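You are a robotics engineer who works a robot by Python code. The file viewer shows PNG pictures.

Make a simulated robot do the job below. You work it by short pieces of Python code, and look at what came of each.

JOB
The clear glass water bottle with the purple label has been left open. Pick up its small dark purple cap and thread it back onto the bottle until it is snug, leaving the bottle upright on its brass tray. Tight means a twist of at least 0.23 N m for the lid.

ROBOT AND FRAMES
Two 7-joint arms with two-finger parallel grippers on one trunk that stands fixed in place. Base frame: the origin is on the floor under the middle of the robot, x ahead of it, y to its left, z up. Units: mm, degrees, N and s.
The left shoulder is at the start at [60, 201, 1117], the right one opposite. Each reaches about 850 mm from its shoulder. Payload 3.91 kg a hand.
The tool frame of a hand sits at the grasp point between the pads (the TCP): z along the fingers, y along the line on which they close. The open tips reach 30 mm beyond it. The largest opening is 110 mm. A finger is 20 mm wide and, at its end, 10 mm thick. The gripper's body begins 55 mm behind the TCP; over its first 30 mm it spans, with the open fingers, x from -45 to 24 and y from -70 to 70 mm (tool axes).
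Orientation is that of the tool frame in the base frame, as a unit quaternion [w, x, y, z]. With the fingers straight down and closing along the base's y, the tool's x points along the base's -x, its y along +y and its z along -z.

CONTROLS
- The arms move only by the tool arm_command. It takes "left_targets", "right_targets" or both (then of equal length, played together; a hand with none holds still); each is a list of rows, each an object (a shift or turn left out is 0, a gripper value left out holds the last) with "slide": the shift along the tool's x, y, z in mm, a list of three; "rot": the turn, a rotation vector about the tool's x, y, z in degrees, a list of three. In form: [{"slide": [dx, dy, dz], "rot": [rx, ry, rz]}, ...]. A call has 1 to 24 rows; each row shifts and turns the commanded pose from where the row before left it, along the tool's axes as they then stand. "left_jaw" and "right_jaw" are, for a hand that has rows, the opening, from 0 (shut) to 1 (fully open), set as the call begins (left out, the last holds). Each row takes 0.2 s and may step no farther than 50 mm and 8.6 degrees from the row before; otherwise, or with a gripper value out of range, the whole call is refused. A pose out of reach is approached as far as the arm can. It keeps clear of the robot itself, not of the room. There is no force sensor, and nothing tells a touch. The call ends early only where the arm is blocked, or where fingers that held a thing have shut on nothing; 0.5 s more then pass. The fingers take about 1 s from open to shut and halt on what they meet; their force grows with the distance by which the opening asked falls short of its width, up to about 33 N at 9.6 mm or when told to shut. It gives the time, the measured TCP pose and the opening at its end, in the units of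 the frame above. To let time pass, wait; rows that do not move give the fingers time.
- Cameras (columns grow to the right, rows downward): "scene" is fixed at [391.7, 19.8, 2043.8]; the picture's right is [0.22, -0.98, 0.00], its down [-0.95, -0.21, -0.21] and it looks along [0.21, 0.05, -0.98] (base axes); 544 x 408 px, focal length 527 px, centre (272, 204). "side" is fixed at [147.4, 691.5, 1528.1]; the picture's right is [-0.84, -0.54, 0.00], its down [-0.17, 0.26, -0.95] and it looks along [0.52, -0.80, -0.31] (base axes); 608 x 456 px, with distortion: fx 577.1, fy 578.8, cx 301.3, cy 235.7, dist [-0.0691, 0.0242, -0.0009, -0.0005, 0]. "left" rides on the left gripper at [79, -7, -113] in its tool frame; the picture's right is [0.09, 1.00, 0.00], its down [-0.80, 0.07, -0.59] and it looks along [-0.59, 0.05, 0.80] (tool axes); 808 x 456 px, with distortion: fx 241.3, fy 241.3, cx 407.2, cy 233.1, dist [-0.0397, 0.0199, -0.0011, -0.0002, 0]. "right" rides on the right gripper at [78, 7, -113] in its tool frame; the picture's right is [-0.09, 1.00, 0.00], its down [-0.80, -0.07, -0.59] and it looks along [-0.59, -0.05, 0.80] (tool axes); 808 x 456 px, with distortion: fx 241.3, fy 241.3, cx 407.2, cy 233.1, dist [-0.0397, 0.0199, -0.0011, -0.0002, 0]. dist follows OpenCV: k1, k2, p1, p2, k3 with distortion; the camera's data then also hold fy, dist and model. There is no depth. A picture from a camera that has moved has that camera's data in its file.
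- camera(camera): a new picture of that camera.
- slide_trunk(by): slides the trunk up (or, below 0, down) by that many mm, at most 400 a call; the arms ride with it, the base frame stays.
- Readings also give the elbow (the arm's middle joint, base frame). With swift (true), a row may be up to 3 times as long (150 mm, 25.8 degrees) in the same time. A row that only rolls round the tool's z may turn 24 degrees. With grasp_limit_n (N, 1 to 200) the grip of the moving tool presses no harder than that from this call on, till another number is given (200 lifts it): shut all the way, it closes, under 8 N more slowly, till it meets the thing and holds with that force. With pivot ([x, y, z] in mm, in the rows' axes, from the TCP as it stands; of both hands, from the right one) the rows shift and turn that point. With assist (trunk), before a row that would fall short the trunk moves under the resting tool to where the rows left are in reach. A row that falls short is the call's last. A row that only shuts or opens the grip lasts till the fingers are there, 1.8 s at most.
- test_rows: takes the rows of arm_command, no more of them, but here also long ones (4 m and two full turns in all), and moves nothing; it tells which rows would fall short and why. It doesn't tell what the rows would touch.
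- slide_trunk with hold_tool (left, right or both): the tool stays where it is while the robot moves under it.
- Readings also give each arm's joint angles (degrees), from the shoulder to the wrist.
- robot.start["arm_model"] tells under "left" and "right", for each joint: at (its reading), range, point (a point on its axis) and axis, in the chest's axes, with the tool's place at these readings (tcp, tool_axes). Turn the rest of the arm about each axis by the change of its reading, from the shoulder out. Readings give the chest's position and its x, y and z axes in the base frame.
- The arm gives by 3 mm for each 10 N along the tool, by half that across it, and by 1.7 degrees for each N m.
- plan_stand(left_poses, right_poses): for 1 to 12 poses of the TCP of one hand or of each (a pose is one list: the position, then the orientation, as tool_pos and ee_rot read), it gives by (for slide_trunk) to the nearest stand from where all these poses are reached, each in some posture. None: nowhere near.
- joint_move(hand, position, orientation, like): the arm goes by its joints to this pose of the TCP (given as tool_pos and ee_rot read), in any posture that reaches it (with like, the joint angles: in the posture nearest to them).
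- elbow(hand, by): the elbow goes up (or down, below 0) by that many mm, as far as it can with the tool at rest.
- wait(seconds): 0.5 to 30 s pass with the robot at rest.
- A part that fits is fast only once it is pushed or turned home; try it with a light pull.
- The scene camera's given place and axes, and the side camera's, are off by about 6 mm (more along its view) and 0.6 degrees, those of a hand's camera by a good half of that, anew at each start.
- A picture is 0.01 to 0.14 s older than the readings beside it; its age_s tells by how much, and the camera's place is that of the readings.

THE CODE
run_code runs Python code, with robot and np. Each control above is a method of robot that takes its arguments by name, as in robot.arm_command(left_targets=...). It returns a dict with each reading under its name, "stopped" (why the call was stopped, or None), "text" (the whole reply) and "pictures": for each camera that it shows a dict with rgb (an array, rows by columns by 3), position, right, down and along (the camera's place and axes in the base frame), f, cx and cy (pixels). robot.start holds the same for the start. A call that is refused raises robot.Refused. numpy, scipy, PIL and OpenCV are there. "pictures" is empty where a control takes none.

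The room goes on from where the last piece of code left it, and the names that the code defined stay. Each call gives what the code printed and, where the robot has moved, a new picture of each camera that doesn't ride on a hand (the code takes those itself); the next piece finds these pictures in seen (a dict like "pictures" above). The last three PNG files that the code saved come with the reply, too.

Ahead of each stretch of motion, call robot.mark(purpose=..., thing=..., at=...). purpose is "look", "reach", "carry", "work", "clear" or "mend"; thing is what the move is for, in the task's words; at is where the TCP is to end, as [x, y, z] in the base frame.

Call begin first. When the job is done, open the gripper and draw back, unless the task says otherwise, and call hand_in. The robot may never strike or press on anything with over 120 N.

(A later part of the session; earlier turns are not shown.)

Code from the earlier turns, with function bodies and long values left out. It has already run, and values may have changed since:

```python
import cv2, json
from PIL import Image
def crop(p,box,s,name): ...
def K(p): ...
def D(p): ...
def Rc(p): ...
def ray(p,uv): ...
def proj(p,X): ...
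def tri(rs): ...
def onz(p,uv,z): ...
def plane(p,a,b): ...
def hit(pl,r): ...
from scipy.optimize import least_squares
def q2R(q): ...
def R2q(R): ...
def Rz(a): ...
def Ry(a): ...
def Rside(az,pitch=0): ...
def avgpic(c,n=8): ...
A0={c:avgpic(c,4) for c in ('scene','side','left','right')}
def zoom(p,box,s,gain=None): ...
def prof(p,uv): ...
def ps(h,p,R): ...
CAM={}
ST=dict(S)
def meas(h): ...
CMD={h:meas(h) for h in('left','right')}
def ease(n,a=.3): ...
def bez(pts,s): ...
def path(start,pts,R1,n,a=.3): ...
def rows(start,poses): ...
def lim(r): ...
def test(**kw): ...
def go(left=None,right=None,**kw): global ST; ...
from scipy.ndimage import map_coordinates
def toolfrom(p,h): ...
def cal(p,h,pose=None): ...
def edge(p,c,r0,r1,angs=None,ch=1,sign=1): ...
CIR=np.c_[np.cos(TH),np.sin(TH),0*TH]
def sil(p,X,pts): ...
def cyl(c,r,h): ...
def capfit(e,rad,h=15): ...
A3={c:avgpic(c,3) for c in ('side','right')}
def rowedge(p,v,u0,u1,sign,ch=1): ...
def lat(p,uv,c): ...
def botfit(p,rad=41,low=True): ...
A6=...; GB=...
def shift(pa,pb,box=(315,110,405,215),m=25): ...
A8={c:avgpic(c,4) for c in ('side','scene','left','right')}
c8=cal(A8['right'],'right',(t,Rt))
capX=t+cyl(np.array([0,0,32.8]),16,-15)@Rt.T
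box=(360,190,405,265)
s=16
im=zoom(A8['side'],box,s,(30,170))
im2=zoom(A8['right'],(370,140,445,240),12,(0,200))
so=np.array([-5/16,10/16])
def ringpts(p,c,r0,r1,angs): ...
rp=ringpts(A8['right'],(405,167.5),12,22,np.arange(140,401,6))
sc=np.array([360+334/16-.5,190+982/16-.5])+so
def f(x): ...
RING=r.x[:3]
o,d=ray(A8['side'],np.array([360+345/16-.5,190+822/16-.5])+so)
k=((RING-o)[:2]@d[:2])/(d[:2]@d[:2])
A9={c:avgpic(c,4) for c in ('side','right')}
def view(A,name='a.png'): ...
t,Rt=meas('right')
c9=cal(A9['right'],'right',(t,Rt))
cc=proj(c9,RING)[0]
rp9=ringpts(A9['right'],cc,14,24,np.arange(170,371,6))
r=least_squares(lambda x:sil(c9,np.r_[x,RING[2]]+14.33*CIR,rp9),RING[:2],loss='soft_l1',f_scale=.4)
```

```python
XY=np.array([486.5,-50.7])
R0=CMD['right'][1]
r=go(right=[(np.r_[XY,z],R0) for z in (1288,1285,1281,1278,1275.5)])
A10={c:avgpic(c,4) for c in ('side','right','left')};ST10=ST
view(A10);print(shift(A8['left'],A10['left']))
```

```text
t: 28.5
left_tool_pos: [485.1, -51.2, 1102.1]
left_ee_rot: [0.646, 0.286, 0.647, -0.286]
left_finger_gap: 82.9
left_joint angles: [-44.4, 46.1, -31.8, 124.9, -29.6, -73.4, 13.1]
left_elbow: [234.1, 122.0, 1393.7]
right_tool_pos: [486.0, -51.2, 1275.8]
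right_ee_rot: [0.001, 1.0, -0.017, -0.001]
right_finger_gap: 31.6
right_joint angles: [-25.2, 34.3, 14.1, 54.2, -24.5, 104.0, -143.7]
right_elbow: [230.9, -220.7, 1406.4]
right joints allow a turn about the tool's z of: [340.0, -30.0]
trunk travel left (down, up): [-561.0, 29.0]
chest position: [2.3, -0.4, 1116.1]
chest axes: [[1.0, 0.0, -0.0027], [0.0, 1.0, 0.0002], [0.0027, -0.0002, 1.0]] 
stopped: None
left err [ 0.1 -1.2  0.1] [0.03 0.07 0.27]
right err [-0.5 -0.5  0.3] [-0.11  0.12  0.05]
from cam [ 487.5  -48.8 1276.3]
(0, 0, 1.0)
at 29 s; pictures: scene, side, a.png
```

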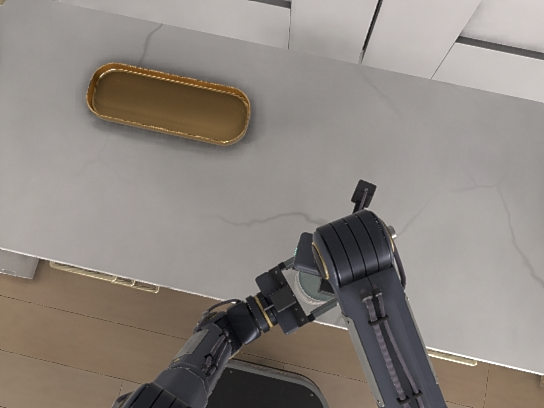

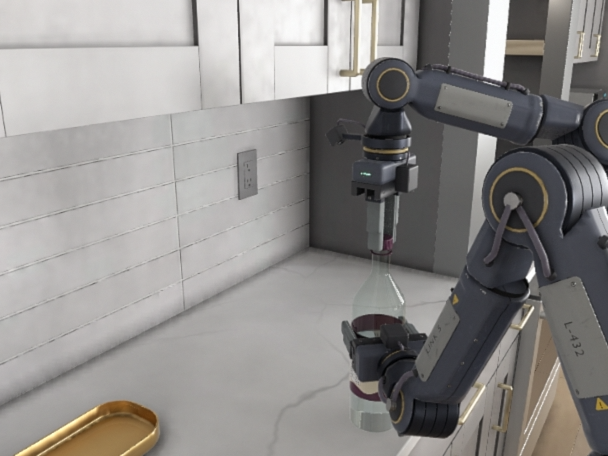

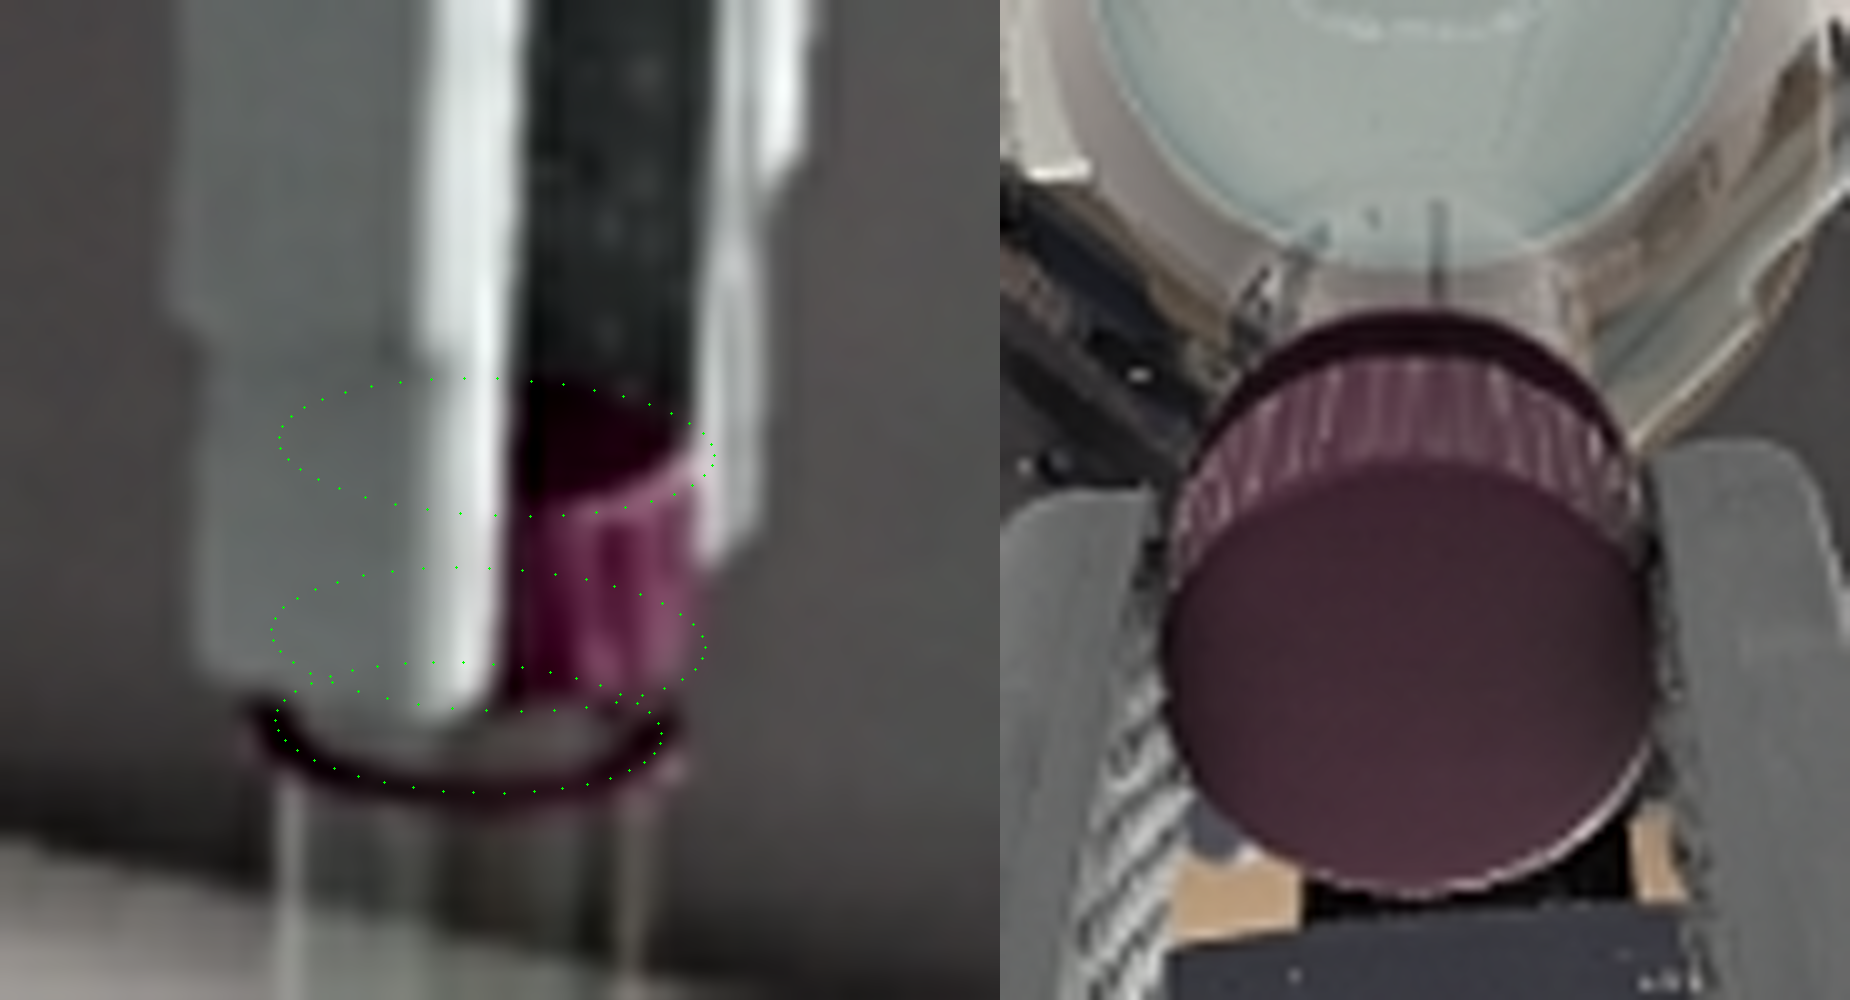

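```python
robot.mark(purpose='work',thing='dark purple cap',at=[486.5,-50.7,1271])
r=go(right=[(np.r_[XY,z],R0) for z in (1273.7,1272)])
A11={c:avgpic(c,4) for c in ('side','right','left')};ST11=ST
view(A11);print(shift(A8['left'],A11['left']))
```

```text
t: 29.3
left_tool_pos: [484.0, -51.4, 1103.4]
left_ee_rot: [0.647, 0.287, 0.647, -0.286]
left_finger_gap: 82.9
left_joint angles: [-44.4, 46.3, -31.8, 124.9, -29.5, -73.6, 12.9]
left_elbow: [234.0, 120.2, 1392.1]
right_tool_pos: [485.3, -51.5, 1274.4]
right_ee_rot: [-0.001, 1.0, -0.018, 0.0]
right_finger_gap: 31.6
right_joint angles: [-25.0, 33.9, 14.2, 54.8, -24.4, 103.6, -143.7]
right_elbow: [230.7, -223.5, 1408.6]
right joints allow a turn about the tool's z of: [340.0, -30.0]
trunk travel left (down, up): [-561.0, 29.0]
chest position: [2.2, -0.2, 1117.3]
chest axes: [[1.0, 0.0, -0.0021], [0.0, 1.0, 0.0003], [0.0021, -0.0003, 1.0]] 
stopped: None
left err [-1.  -1.4  1.4] [ 0.07 -0.03  0.23]
right err [-1.2 -0.8  2.4] [ 0.11 -0.   -0.06]
from cam [ 485.9  -50.1 1274.3]
(0, 0, 1.0)
at 29 s; pictures: scene, side, a.png
```

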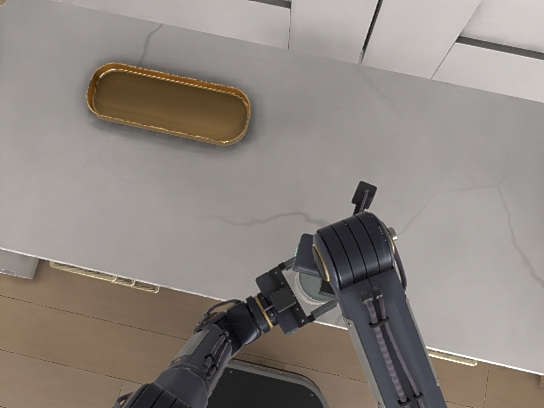

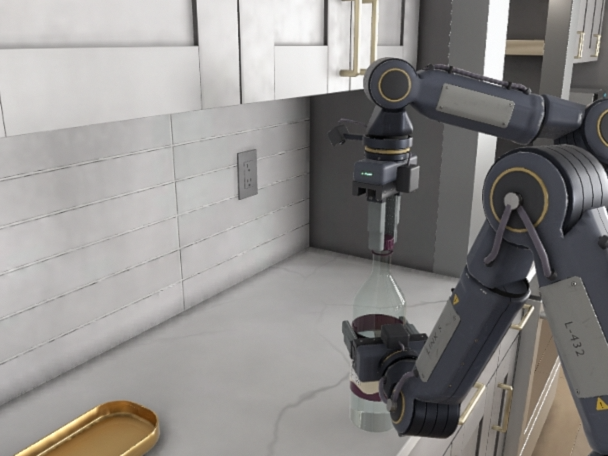

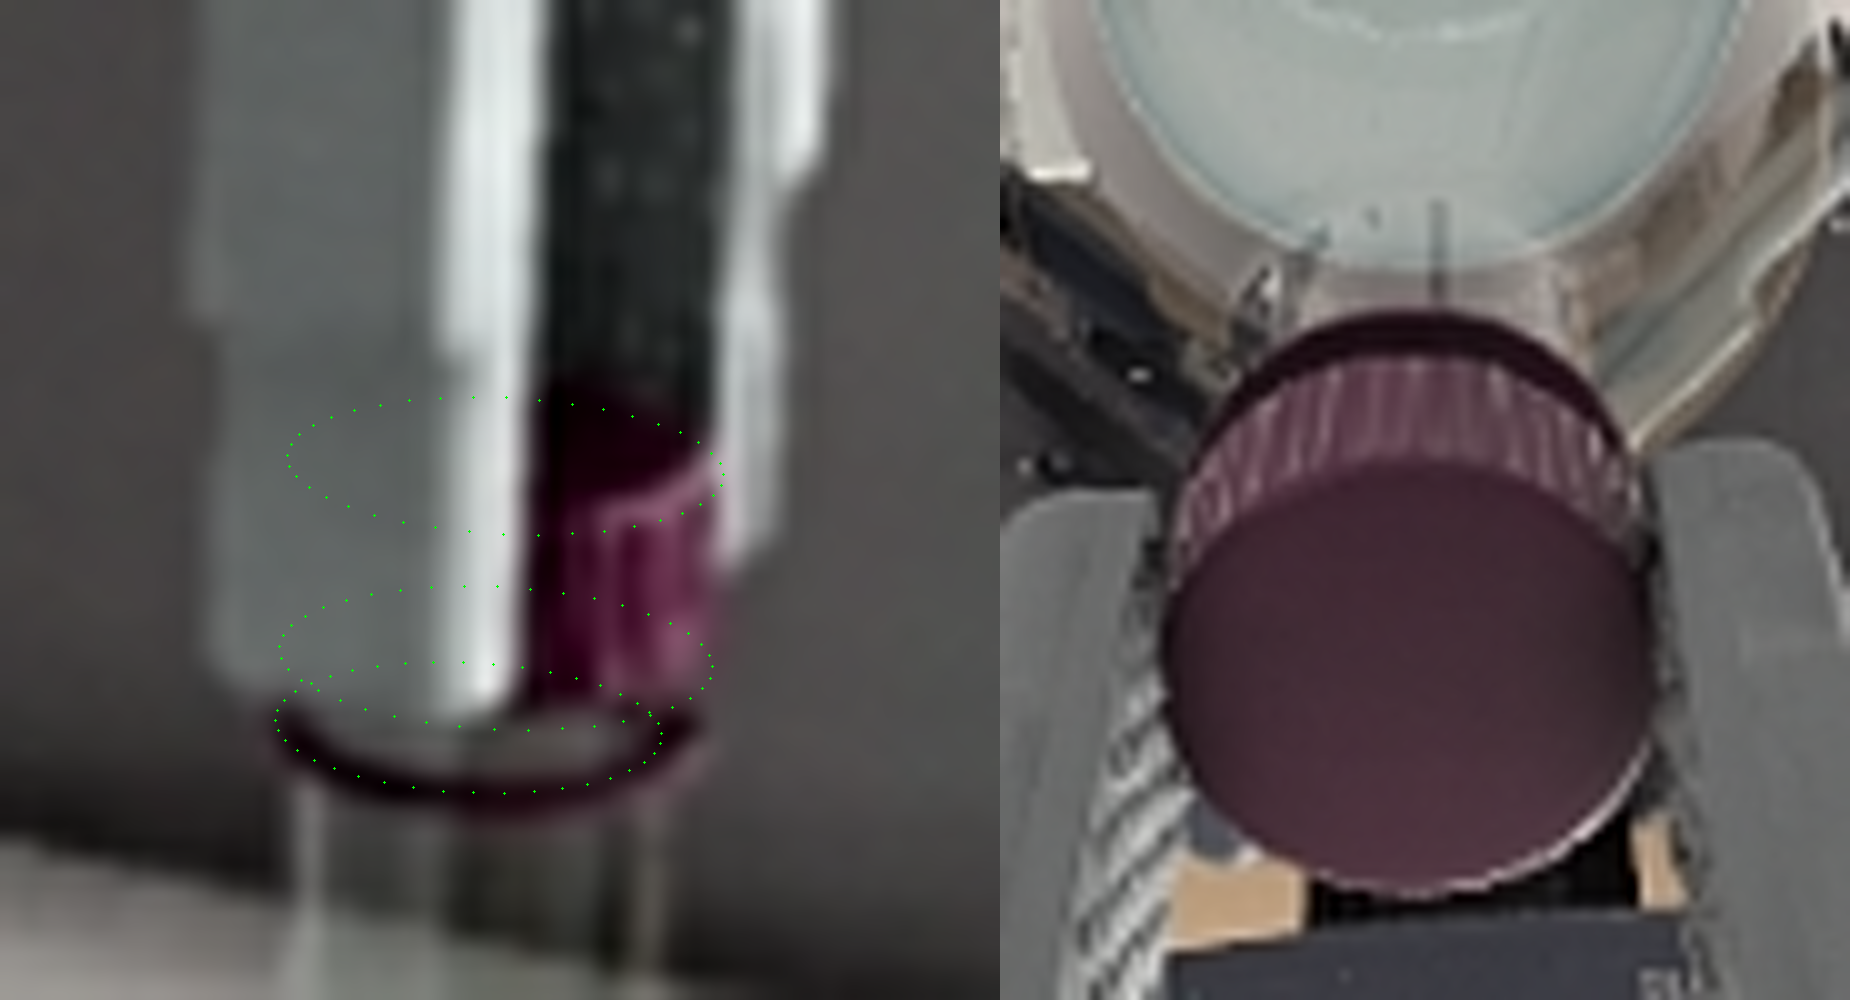

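```python
TURN=0
def roll(degs,**kw):
    global TURN
    p,R=CMD['right'];ps=[]
    for d in degs:
        R=R@Rz(d);ps.append((p,R));TURN+=d
    return go(right=ps,**kw)
def ribs(p):
    a=np.radians(np.arange(-60,60,.25));zs=np.linspace(32,19,40)
    X=np.array([[16*np.cos(t),16*np.sin(t),z] for z in zs for t in a]);uv=proj(CAM['right'],X)
    return np.stack([map_coordinates(p['rgb'][...,c].astype(float),[uv[:,1],uv[:,0]],order=3).reshape(len(zs),-1) for c in range(3)],-1)
robot.mark(purpose='work',thing='dark purple cap',at=[486.5,-50.7,1272])
r=roll([8]+[15]*15+[7])
A12={c:avgpic(c,4) for c in ('side','right','left')};ST12=ST
view(A12);print(shift(A8['left'],A12['left']))
def ribshow(As): Image.fromarray(cv2.resize(np.clip(np.vstack([ribs(A['right']) for A in As])*1.8,0,255).astype(np.uint8),None,fx=3,fy=2)).save('b.png')
ribshow([A3,A11,A12])
```

```text
t: 33.3
left_tool_pos: [484.5, -50.6, 1101.8]
left_ee_rot: [0.647, 0.286, 0.647, -0.286]
left_finger_gap: 82.9
left_joint angles: [-44.3, 46.4, -31.7, 124.9, -29.5, -73.8, 13.0]
left_elbow: [235.2, 121.3, 1395.5]
right_tool_pos: [485.4, -50.3, 1272.6]
right_ee_rot: [0.001, 0.517, 0.856, 0.0]
right_finger_gap: 31.6
right_joint angles: [-48.9, 36.4, -33.7, 55.3, 0.2, 99.9, 81.7]
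right_elbow: [191.9, -150.4, 1427.9]
right joints allow a turn about the tool's z of: [100.0, -270.0]
trunk travel left (down, up): [-561.0, 29.0]
chest position: [2.8, 0.8, 1117.0]
chest axes: [[1.0, 0.0, -0.0026], [0.0, 1.0, 0.0001], [0.0026, -0.0001, 1.0]] 
stopped: None
left err [-0.5 -0.6 -0.2] [-0.   -0.    0.31]
right err [-1.1  0.4  0.6] [-0.06 -0.1  -0.26]
from cam [ 487.2  -48.9 1272.3]
(0, 0, 1.0)
at 33 s; pictures: scene, side, a.png, b.png
```

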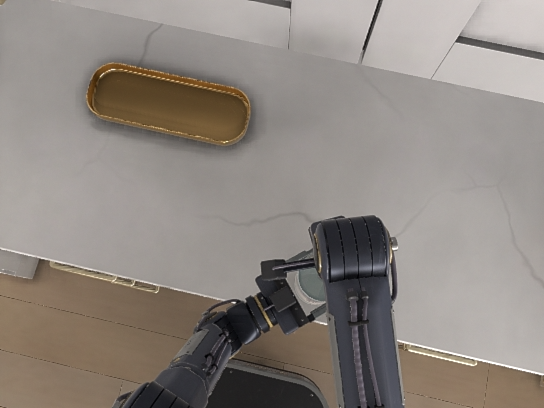

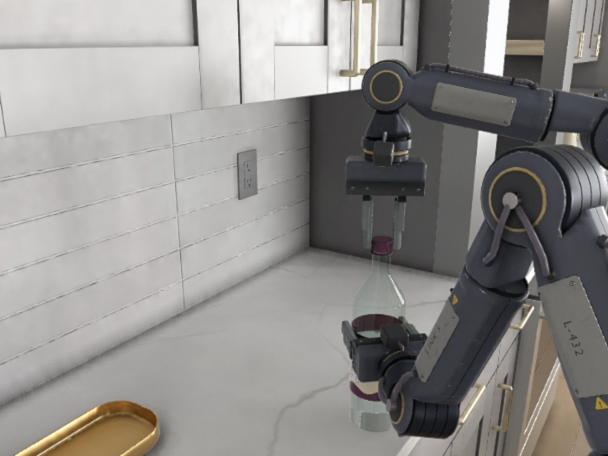

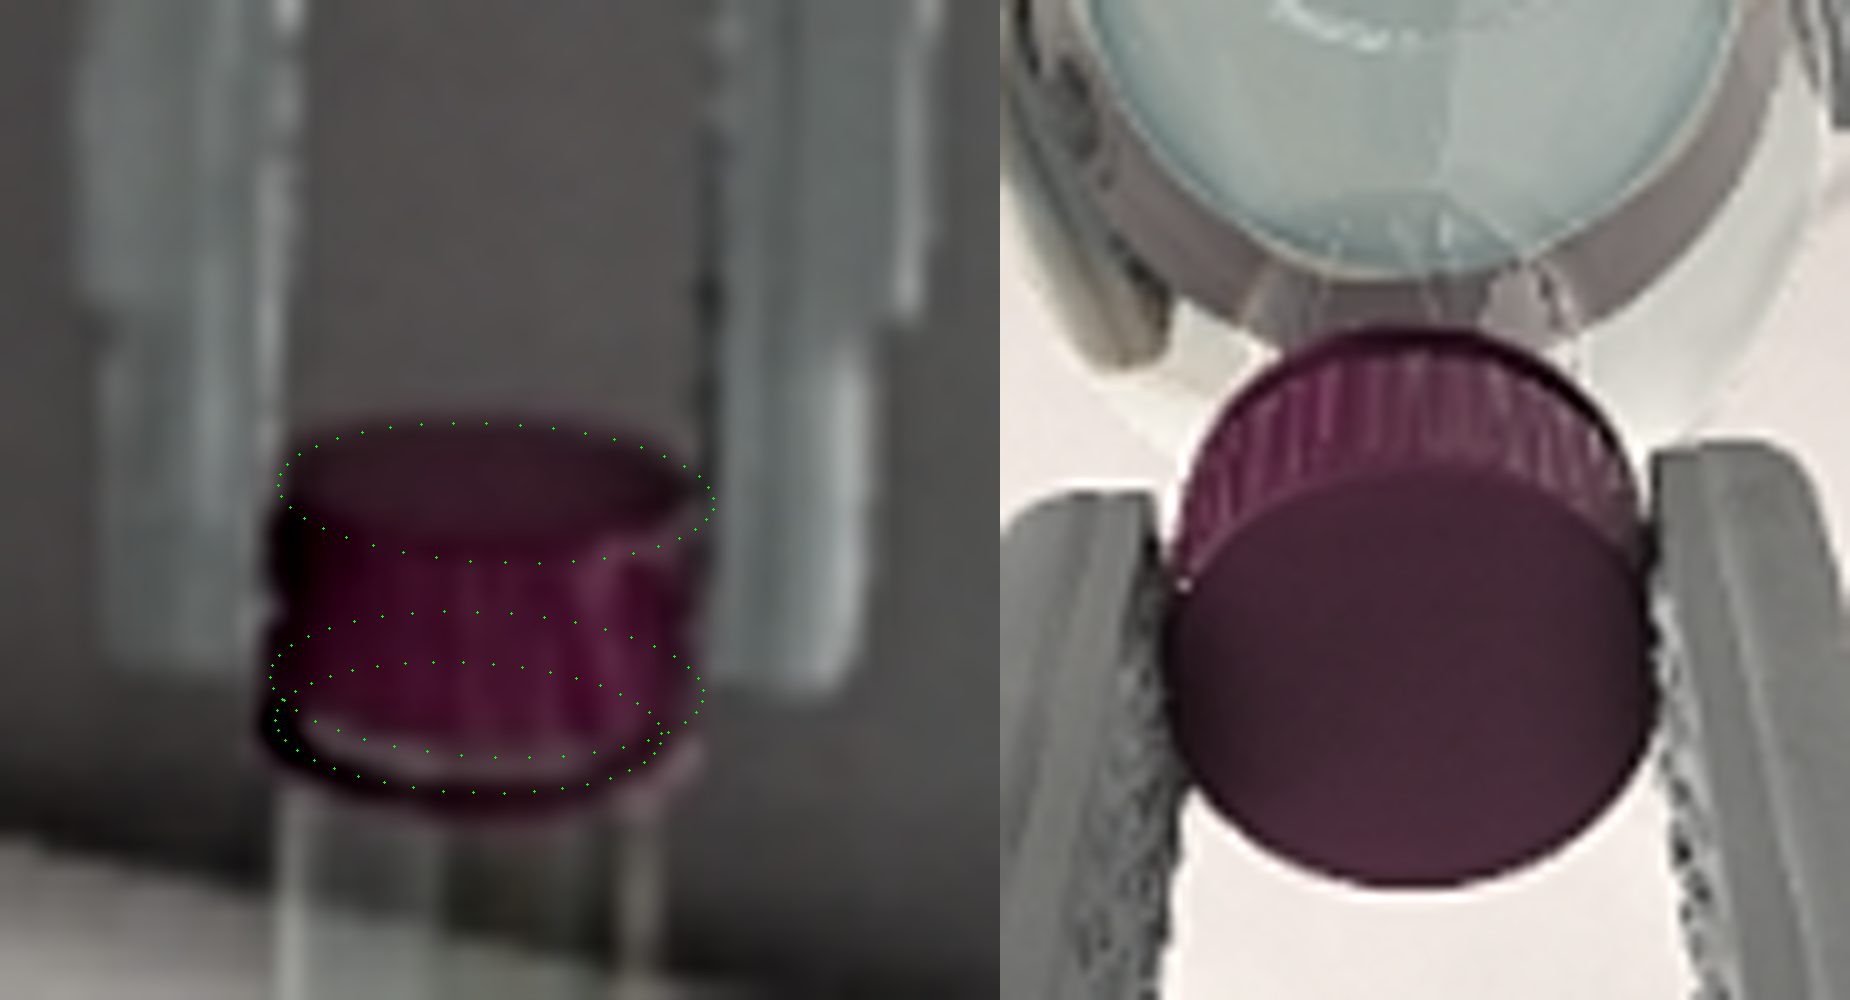

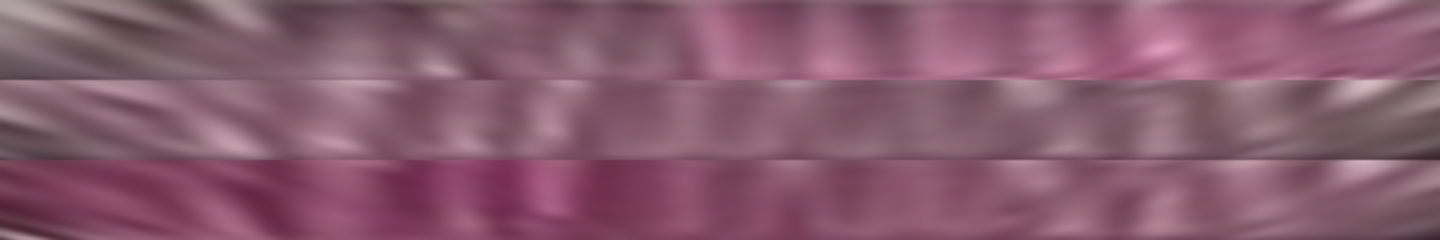

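```python
def screw(n,d,dz):
    global TURN
    p,R=CMD['right'];ps=[]
    for i in range(n):
        R=R@Rz(d);p=p-[0,0,dz/n];ps.append((p,R));TURN+=d
    return go(right=ps)
r=screw(8,8.1,1.2)
A13={c:avgpic(c,4) for c in ('side','right','left')};ST13=ST
view(A13);print(TURN,shift(A8['left'],A13['left']))
ribshow([A11,A12,A13])
```

```text
t: 35.7
left_tool_pos: [483.8, -50.0, 1101.9]
left_ee_rot: [0.645, 0.29, 0.645, -0.29]
left_finger_gap: 82.8
left_joint angles: [-44.1, 46.3, -31.7, 124.7, -30.4, -73.8, 13.3]
left_elbow: [236.0, 118.2, 1394.8]
right_tool_pos: [485.4, -50.7, 1274.0]
right_ee_rot: [-0.001, 0.887, 0.462, 0.001]
right_finger_gap: 31.7
right_joint angles: [-54.1, 39.0, -46.3, 55.6, 7.9, 100.0, 139.8]
right_elbow: [186.2, -128.9, 1424.5]
right joints allow a turn about the tool's z of: [50.0, -340.0]
trunk travel left (down, up): [-561.0, 29.0]
chest position: [2.6, 0.8, 1117.0]
chest axes: [[1.0, 0.0, -0.0024], [0.0, 1.0, 0.0001], [0.0024, -0.0001, 1.0]] 
stopped: None
left err [-1.2  0.  -0.1] [-0.   -0.   -0.42]
right err [-1.1  0.   3.2] [ 0.15 -0.05  1.83]
from cam [ 487.2  -50.1 1272.6]
304.8000000000001 (1, 0, 0.97)
at 36 s; pictures: scene, side, a.png, b.png
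```

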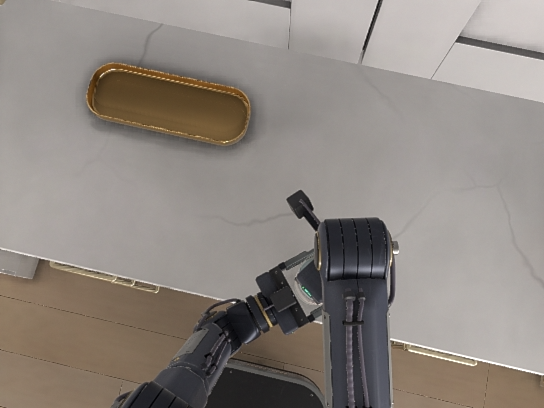

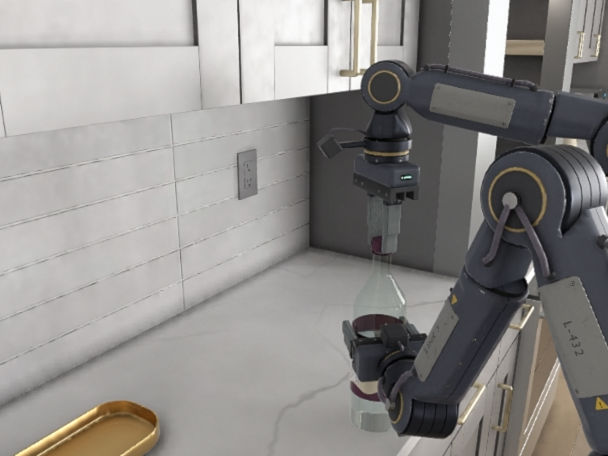

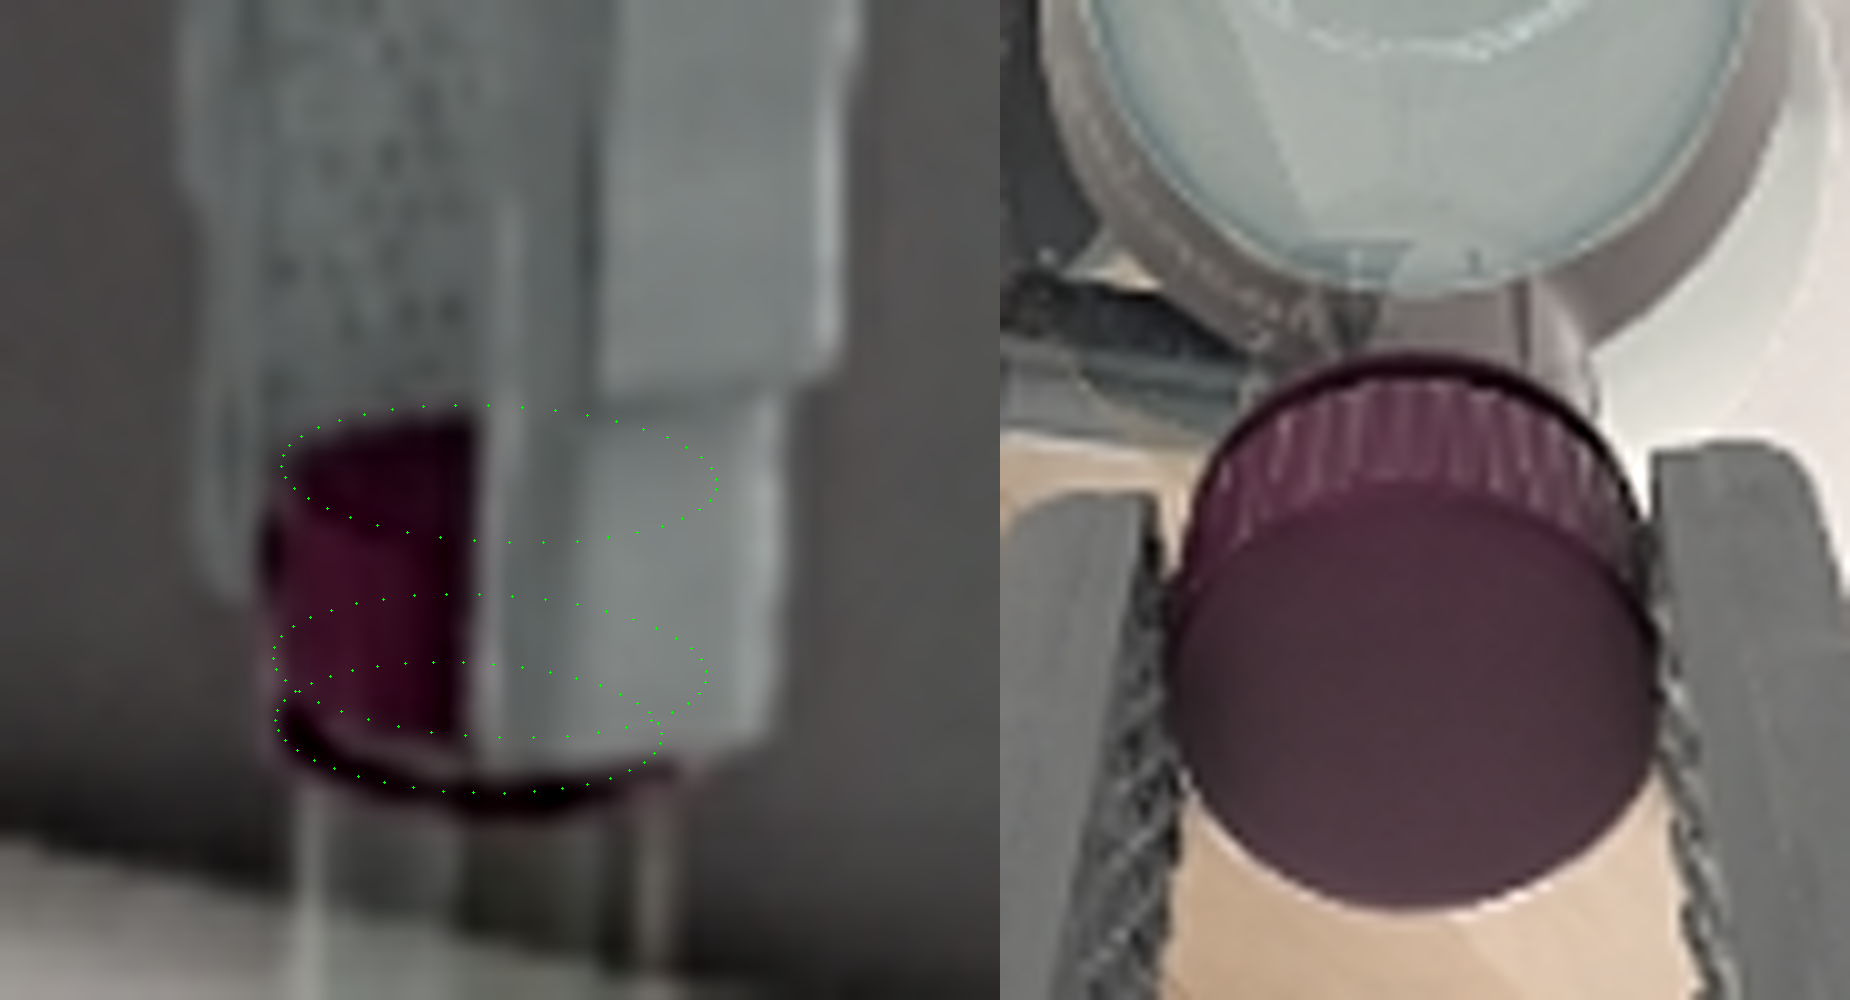

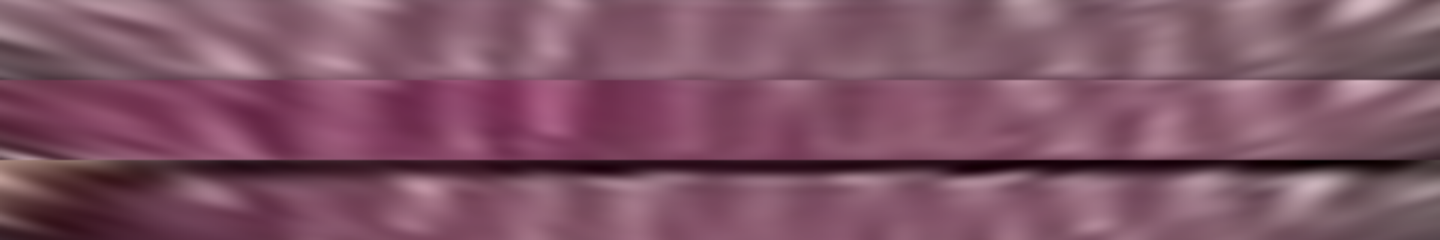

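```python
p,R=CMD['right']
away=np.array([390,-130,1345.])
pR=path(CMD['right'],[p+[0,0,45],p+[-10,-10,65],away],R,9)
t=test(right=pR);assert 'every row' in t['text']
robot.mark(purpose='clear',thing='dark purple cap',at=away.tolist())
r=go(right=[CMD['right']],right_jaw=0.7)
assert r['right_finger_gap']>50
r=go(right=pR,right_jaw=1)
A14={c:avgpic(c,4) for c in ('side','right','left','scene')};ST14=ST
print(shift(A8['left'],A14['left']),botfit(A14['left'],low=False))
Image.fromarray(np.hstack([zoom(A14['side'],(358,220,408,270),20,(30,170)),zoom(A8['side'],(358,220,408,270),20,(30,170))])).save('a.png')
```

```text
{'right_targets': (np.float64(23.3), np.float64(0.0))}
every row is in reach
t: 36.8
left_tool_pos: [484.6, -50.1, 1102.7]
left_ee_rot: [0.646, 0.284, 0.648, -0.284]
left_finger_gap: 82.7
left_joint angles: [-44.5, 46.1, -31.6, 125.2, -28.8, -73.3, 12.7]
left_elbow: [234.7, 122.1, 1395.5]
right_tool_pos: [486.7, -50.7, 1271.3]
right_ee_rot: [0.001, 0.894, 0.448, 0.0]
right_finger_gap: 76.7
right_joint angles: [-54.1, 39.3, -46.7, 55.4, 8.0, 100.1, 141.4]
right_elbow: [184.4, -128.8, 1422.5]
right joints allow a turn about the tool's z of: [50.0, -340.0]
trunk travel left (down, up): [-561.0, 29.0]
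chest position: [2.9, 1.0, 1117.0]
chest axes: [[1.0, 0.0, -0.0027], [0.0, 1.0, -0.0001], [0.0027, 0.0001, 1.0]] 
stopped: None
left err [-0.4 -0.1  0.7] [0.07 0.15 0.6 ]
right err [0.2 0.  0.5] [-0.1  -0.05  0.03]
t: 38.8
left_tool_pos: [484.3, -50.6, 1101.9]
left_ee_rot: [0.645, 0.287, 0.648, -0.286]
left_finger_gap: 82.7
left_joint angles: [-44.3, 46.0, -31.7, 124.8, -29.7, -73.1, 13.1]
left_elbow: [234.7, 122.1, 1395.5]
right_tool_pos: [388.2, -130.4, 1345.9]
right_ee_rot: [0.0, 0.894, 0.448, 0.001]
right_finger_gap: 109.9
right_joint angles: [-68.9, 19.7, -52.9, 65.1, -3.8, 108.5, 142.6]
right_elbow: [99.6, -213.0, 1451.5]
right joints allow a turn about the tool's z of: [60.0, -330.0]
trunk travel left (down, up): [-561.0, 29.0]
chest position: [2.5, -0.9, 1117.7]
chest axes: [[1.0, 0.0, -0.002], [0.0, 1.0, 0.0005], [0.002, -0.0005, 1.0]] 
stopped: None
left err [-0.7 -0.6 -0.1] [0.17 0.19 0.2 ]
right err [-1.8 -0.4  0.9] [ 0.05 -0.1   0.03]
(1, 0, 0.97) (array([-0.07,  0.57,  0.  ,  0.  ]), np.float64(3.68))
at 39 s; pictures: scene, side, a.png
```

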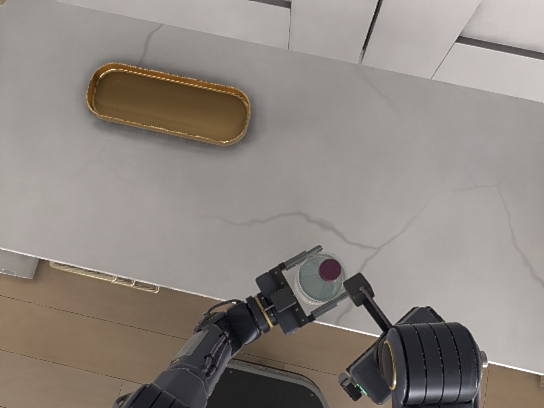

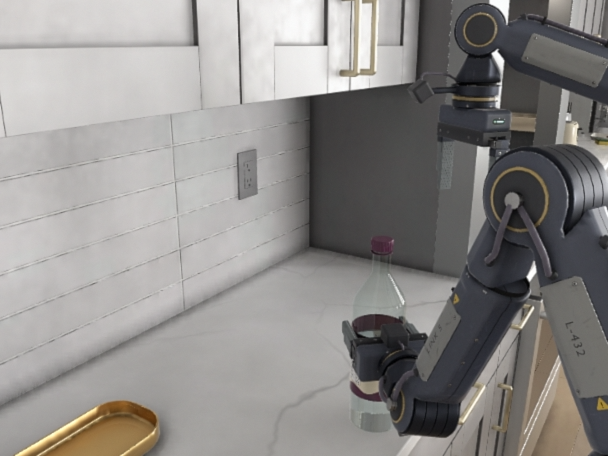

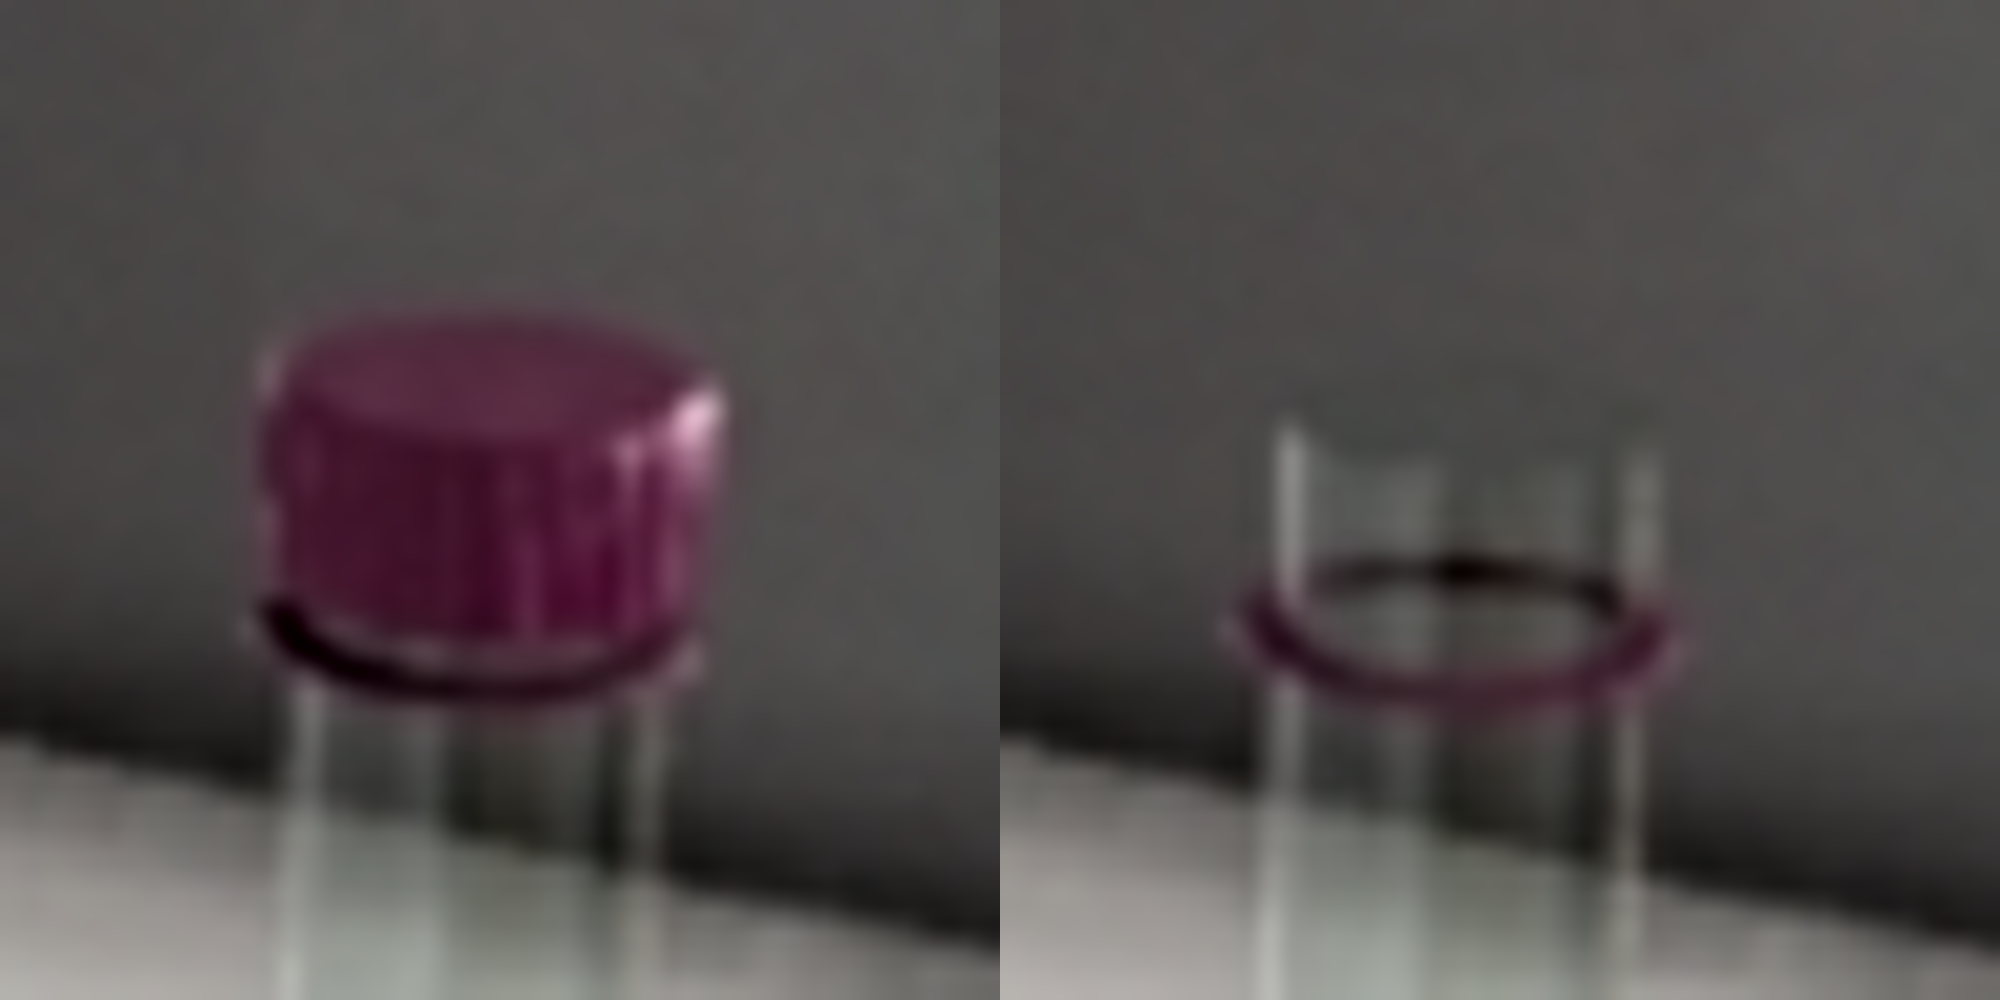

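```python
p,R=CMD['left']
home=GB[0]+[0.5,0,-0.5]
up=home+[0,0,54]
pB=path(CMD['left'],[p+[0,0,45],p+[90,100,62],up+[-90,-50,12],up],GB[1],17)
pB+=path(pB[-1],[home],GB[1],7,a=.45)
print(np.round([q for q,_ in pB]))
t=test(left=pB);assert 'every row' in t['text']
robot.mark(purpose='carry',thing='glass water bottle',at=home.tolist())
r=go(left=pB)
A15={c:avgpic(c,2) for c in ('side','left','scene')}
print(shift(A6['left'],A15['left']))
Image.fromarray(np.hstack([zoom(A15['side'],(50,230,180,456),5),zoom(A6['side'],(50,230,180,456),5)])).save('a.png')
```

```text
[[ 486.  -49. 1110.]
 [ 492.  -42. 1121.]
 [ 504.  -29. 1131.]
 [ 522.  -11. 1140.]
 [ 544.   11. 1148.]
 [ 567.   33. 1153.]
 [ 591.   56. 1157.]
 [ 614.   77. 1160.]
 [ 638.   99. 1162.]
 [ 663.  120. 1163.]
 [ 688.  140. 1164.]
 [ 713.  161. 1164.]
 [ 739.  180. 1163.]
 [ 761.  195. 1162.]
 [ 778.  207. 1161.]
 [ 791.  214. 1159.]
 [ 798.  218. 1158.]
 [ 798.  218. 1155.]
 [ 798.  218. 1148.]
 [ 798.  218. 1137.]
 [ 798.  218. 1126.]
 [ 798.  218. 1115.]
 [ 798.  218. 1108.]
 [ 798.  218. 1104.]]
{'left_targets': (np.float64(32.3), np.float64(3.0))}
every row is in reach
t: 44.0
left_tool_pos: [797.9, 216.5, 1106.7]
left_ee_rot: [0.705, 0.053, 0.706, -0.052]
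left_finger_gap: 82.8
left_joint angles: [-16.7, 62.9, -41.6, 69.8, -18.0, -42.5, 30.1]
left_elbow: [347.7, 173.6, 1292.8]
right_tool_pos: [389.1, -130.3, 1345.2]
right_ee_rot: [0.001, 0.894, 0.448, -0.001]
right_finger_gap: 109.9
right_joint angles: [-69.2, 19.5, -52.9, 65.3, -3.9, 108.6, 142.7]
right_elbow: [98.2, -209.7, 1454.6]
left joints allow a turn about the tool's z of: [290.0, -360.0]
trunk travel left (down, up): [-561.0, 29.0]
chest position: [3.7, 1.1, 1116.5]
chest axes: [[1.0, 0.0, -0.003], [0.0, 1.0, -0.0003], [0.003, 0.0003, 1.0]] 
stopped: None
left err [ 0.3 -1.4  2.2] [ 0.09  0.08 -0.51]
right err [-0.9 -0.3  0.2] [-0.15  0.05  0.03]
(1, -1, 0.95)
at 44 s; pictures: scene, side, a.png
```

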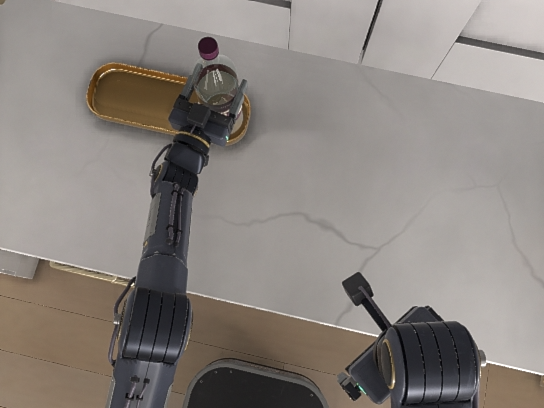

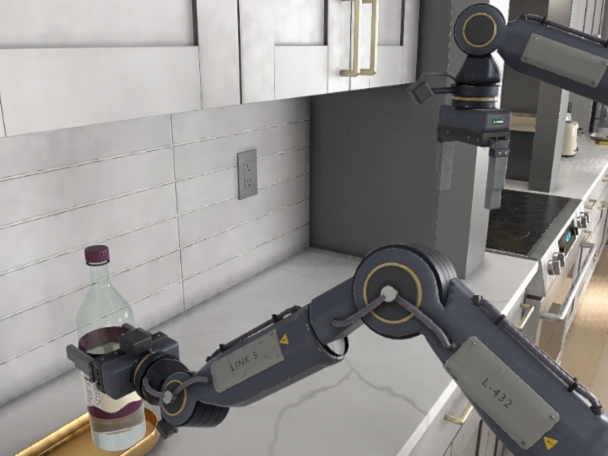

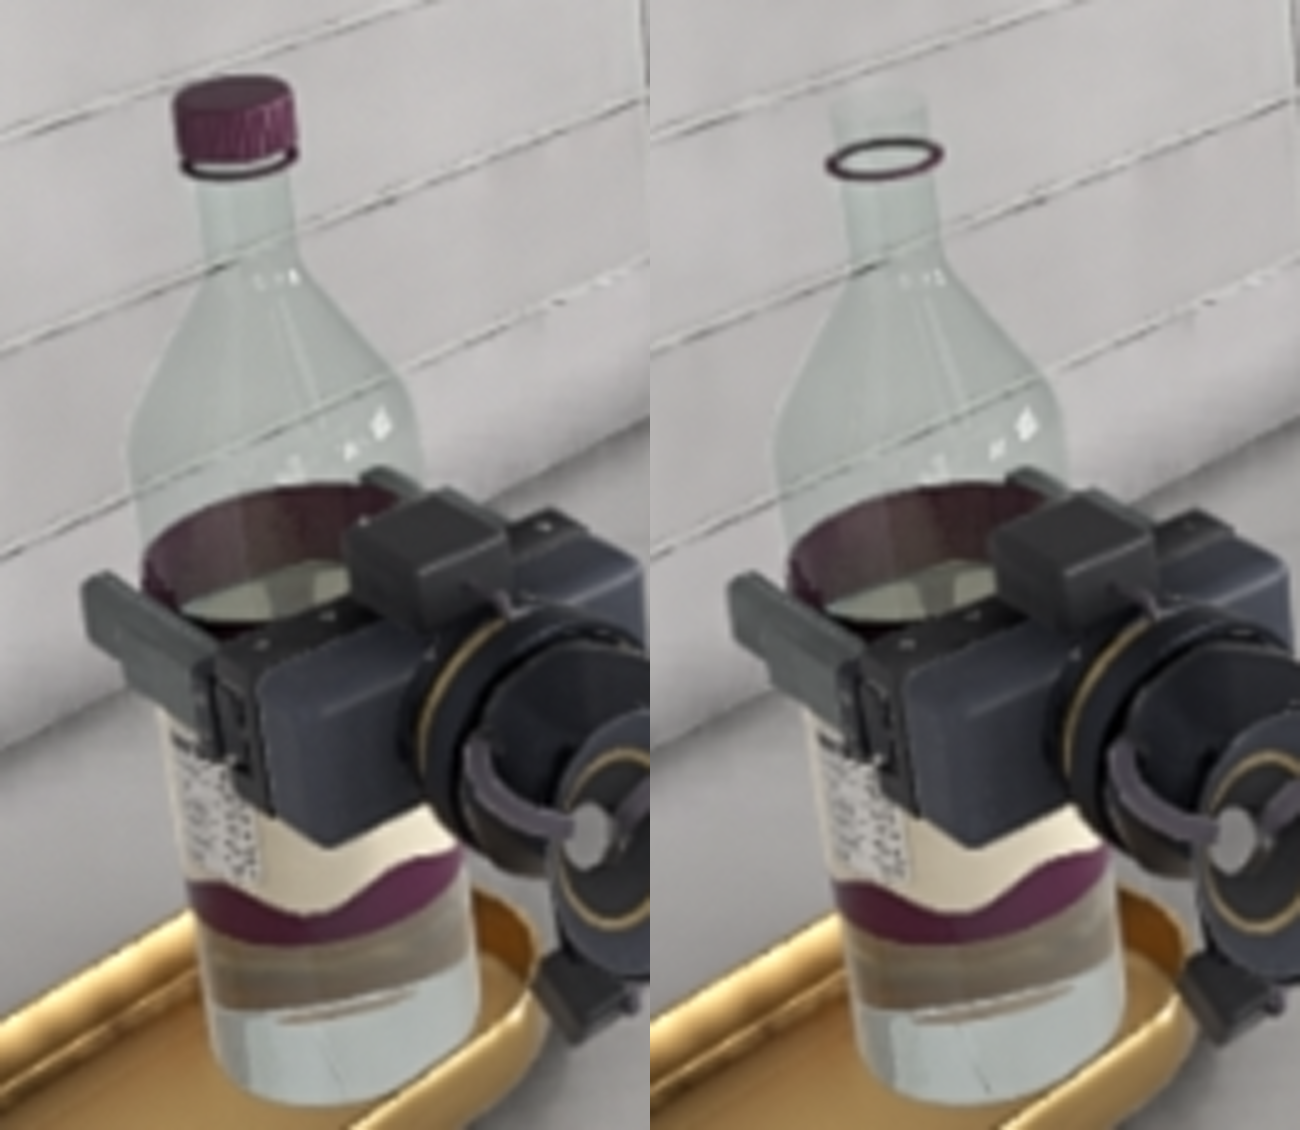

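```python
p,R=CMD['left'];d=R[:,2]
back=p-200*d+[0,0,35]
pL=path(CMD['left'],[p-110*d,back],R,10)
t=test(left=pL);assert 'every row' in t['text']
robot.mark(purpose='clear',thing='glass water bottle',at=back.tolist())
r=go(left=[CMD['left']],left_jaw=1)
assert r['left_finger_gap']>104
r=go(left=pL)
A16={c:avgpic(c,3) for c in ('side','left','scene')}
Image.fromarray(np.hstack([zoom(A16['side'],(50,230,180,456),5),zoom(A0['side'],(50,230,180,456),5)])).save('a.png')
Image.fromarray(zoom(A16['left'],(320,0,500,280),4)[::-1,::-1].copy()).save('b.png')
```

```text
{'left_targets': (np.float64(25.8), np.float64(0.0))}
every row is in reach
t: 45.7
left_tool_pos: [797.7, 217.8, 1105.9]
left_ee_rot: [0.704, 0.05, 0.706, -0.049]
left_finger_gap: 109.8
left_joint angles: [-16.4, 63.2, -41.5, 69.4, -18.2, -42.4, 30.2]
left_elbow: [348.2, 173.7, 1288.5]
right_tool_pos: [389.0, -130.5, 1345.1]
right_ee_rot: [0.001, 0.894, 0.448, -0.001]
right_finger_gap: 109.9
right_joint angles: [-68.9, 19.7, -52.9, 65.2, -3.8, 108.5, 142.6]
right_elbow: [102.5, -211.8, 1452.8]
left joints allow a turn about the tool's z of: [290.0, -360.0]
trunk travel left (down, up): [-561.0, 29.0]
chest position: [2.6, -0.2, 1116.5]
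chest axes: [[1.0, 0.0, -0.0023], [0.0, 1.0, -0.0002], [0.0023, 0.0002, 1.0]] 
stopped: None
left err [ 0.1 -0.1  1.4] [ 0.09  0.16 -0.03]
right err [-1.  -0.5  0.1] [-0.15  0.05  0.03]
t: 48.1
left_tool_pos: [598.9, 246.2, 1141.8]
left_ee_rot: [0.704, 0.05, 0.707, -0.049]
left_finger_gap: 109.8
left_joint angles: [-28.6, 37.2, -49.6, 116.3, -23.7, -62.6, 19.8]
left_elbow: [239.4, 202.1, 1404.6]
right_tool_pos: [389.0, -130.4, 1345.1]
right_ee_rot: [0.001, 0.894, 0.448, -0.001]
right_finger_gap: 109.9
right_joint angles: [-68.7, 19.8, -52.9, 65.0, -3.7, 108.6, 142.4]
right_elbow: [100.9, -209.9, 1452.1]
left joints allow a turn about the tool's z of: [280.0, -330.0]
trunk travel left (down, up): [-561.0, 29.0]
chest position: [2.6, -1.6, 1115.8]
chest axes: [[1.0, 0.0, -0.0017], [0.0, 1.0, -0.0002], [0.0017, 0.0002, 1.0]] 
stopped: None
left err [-0.6  0.5  2.3] [ 0.1   0.24 -0.03]
right err [-1.  -0.4  0.1] [-0.15  0.05  0.03]
at 48 s; pictures: scene, side, a.png, b.png
```

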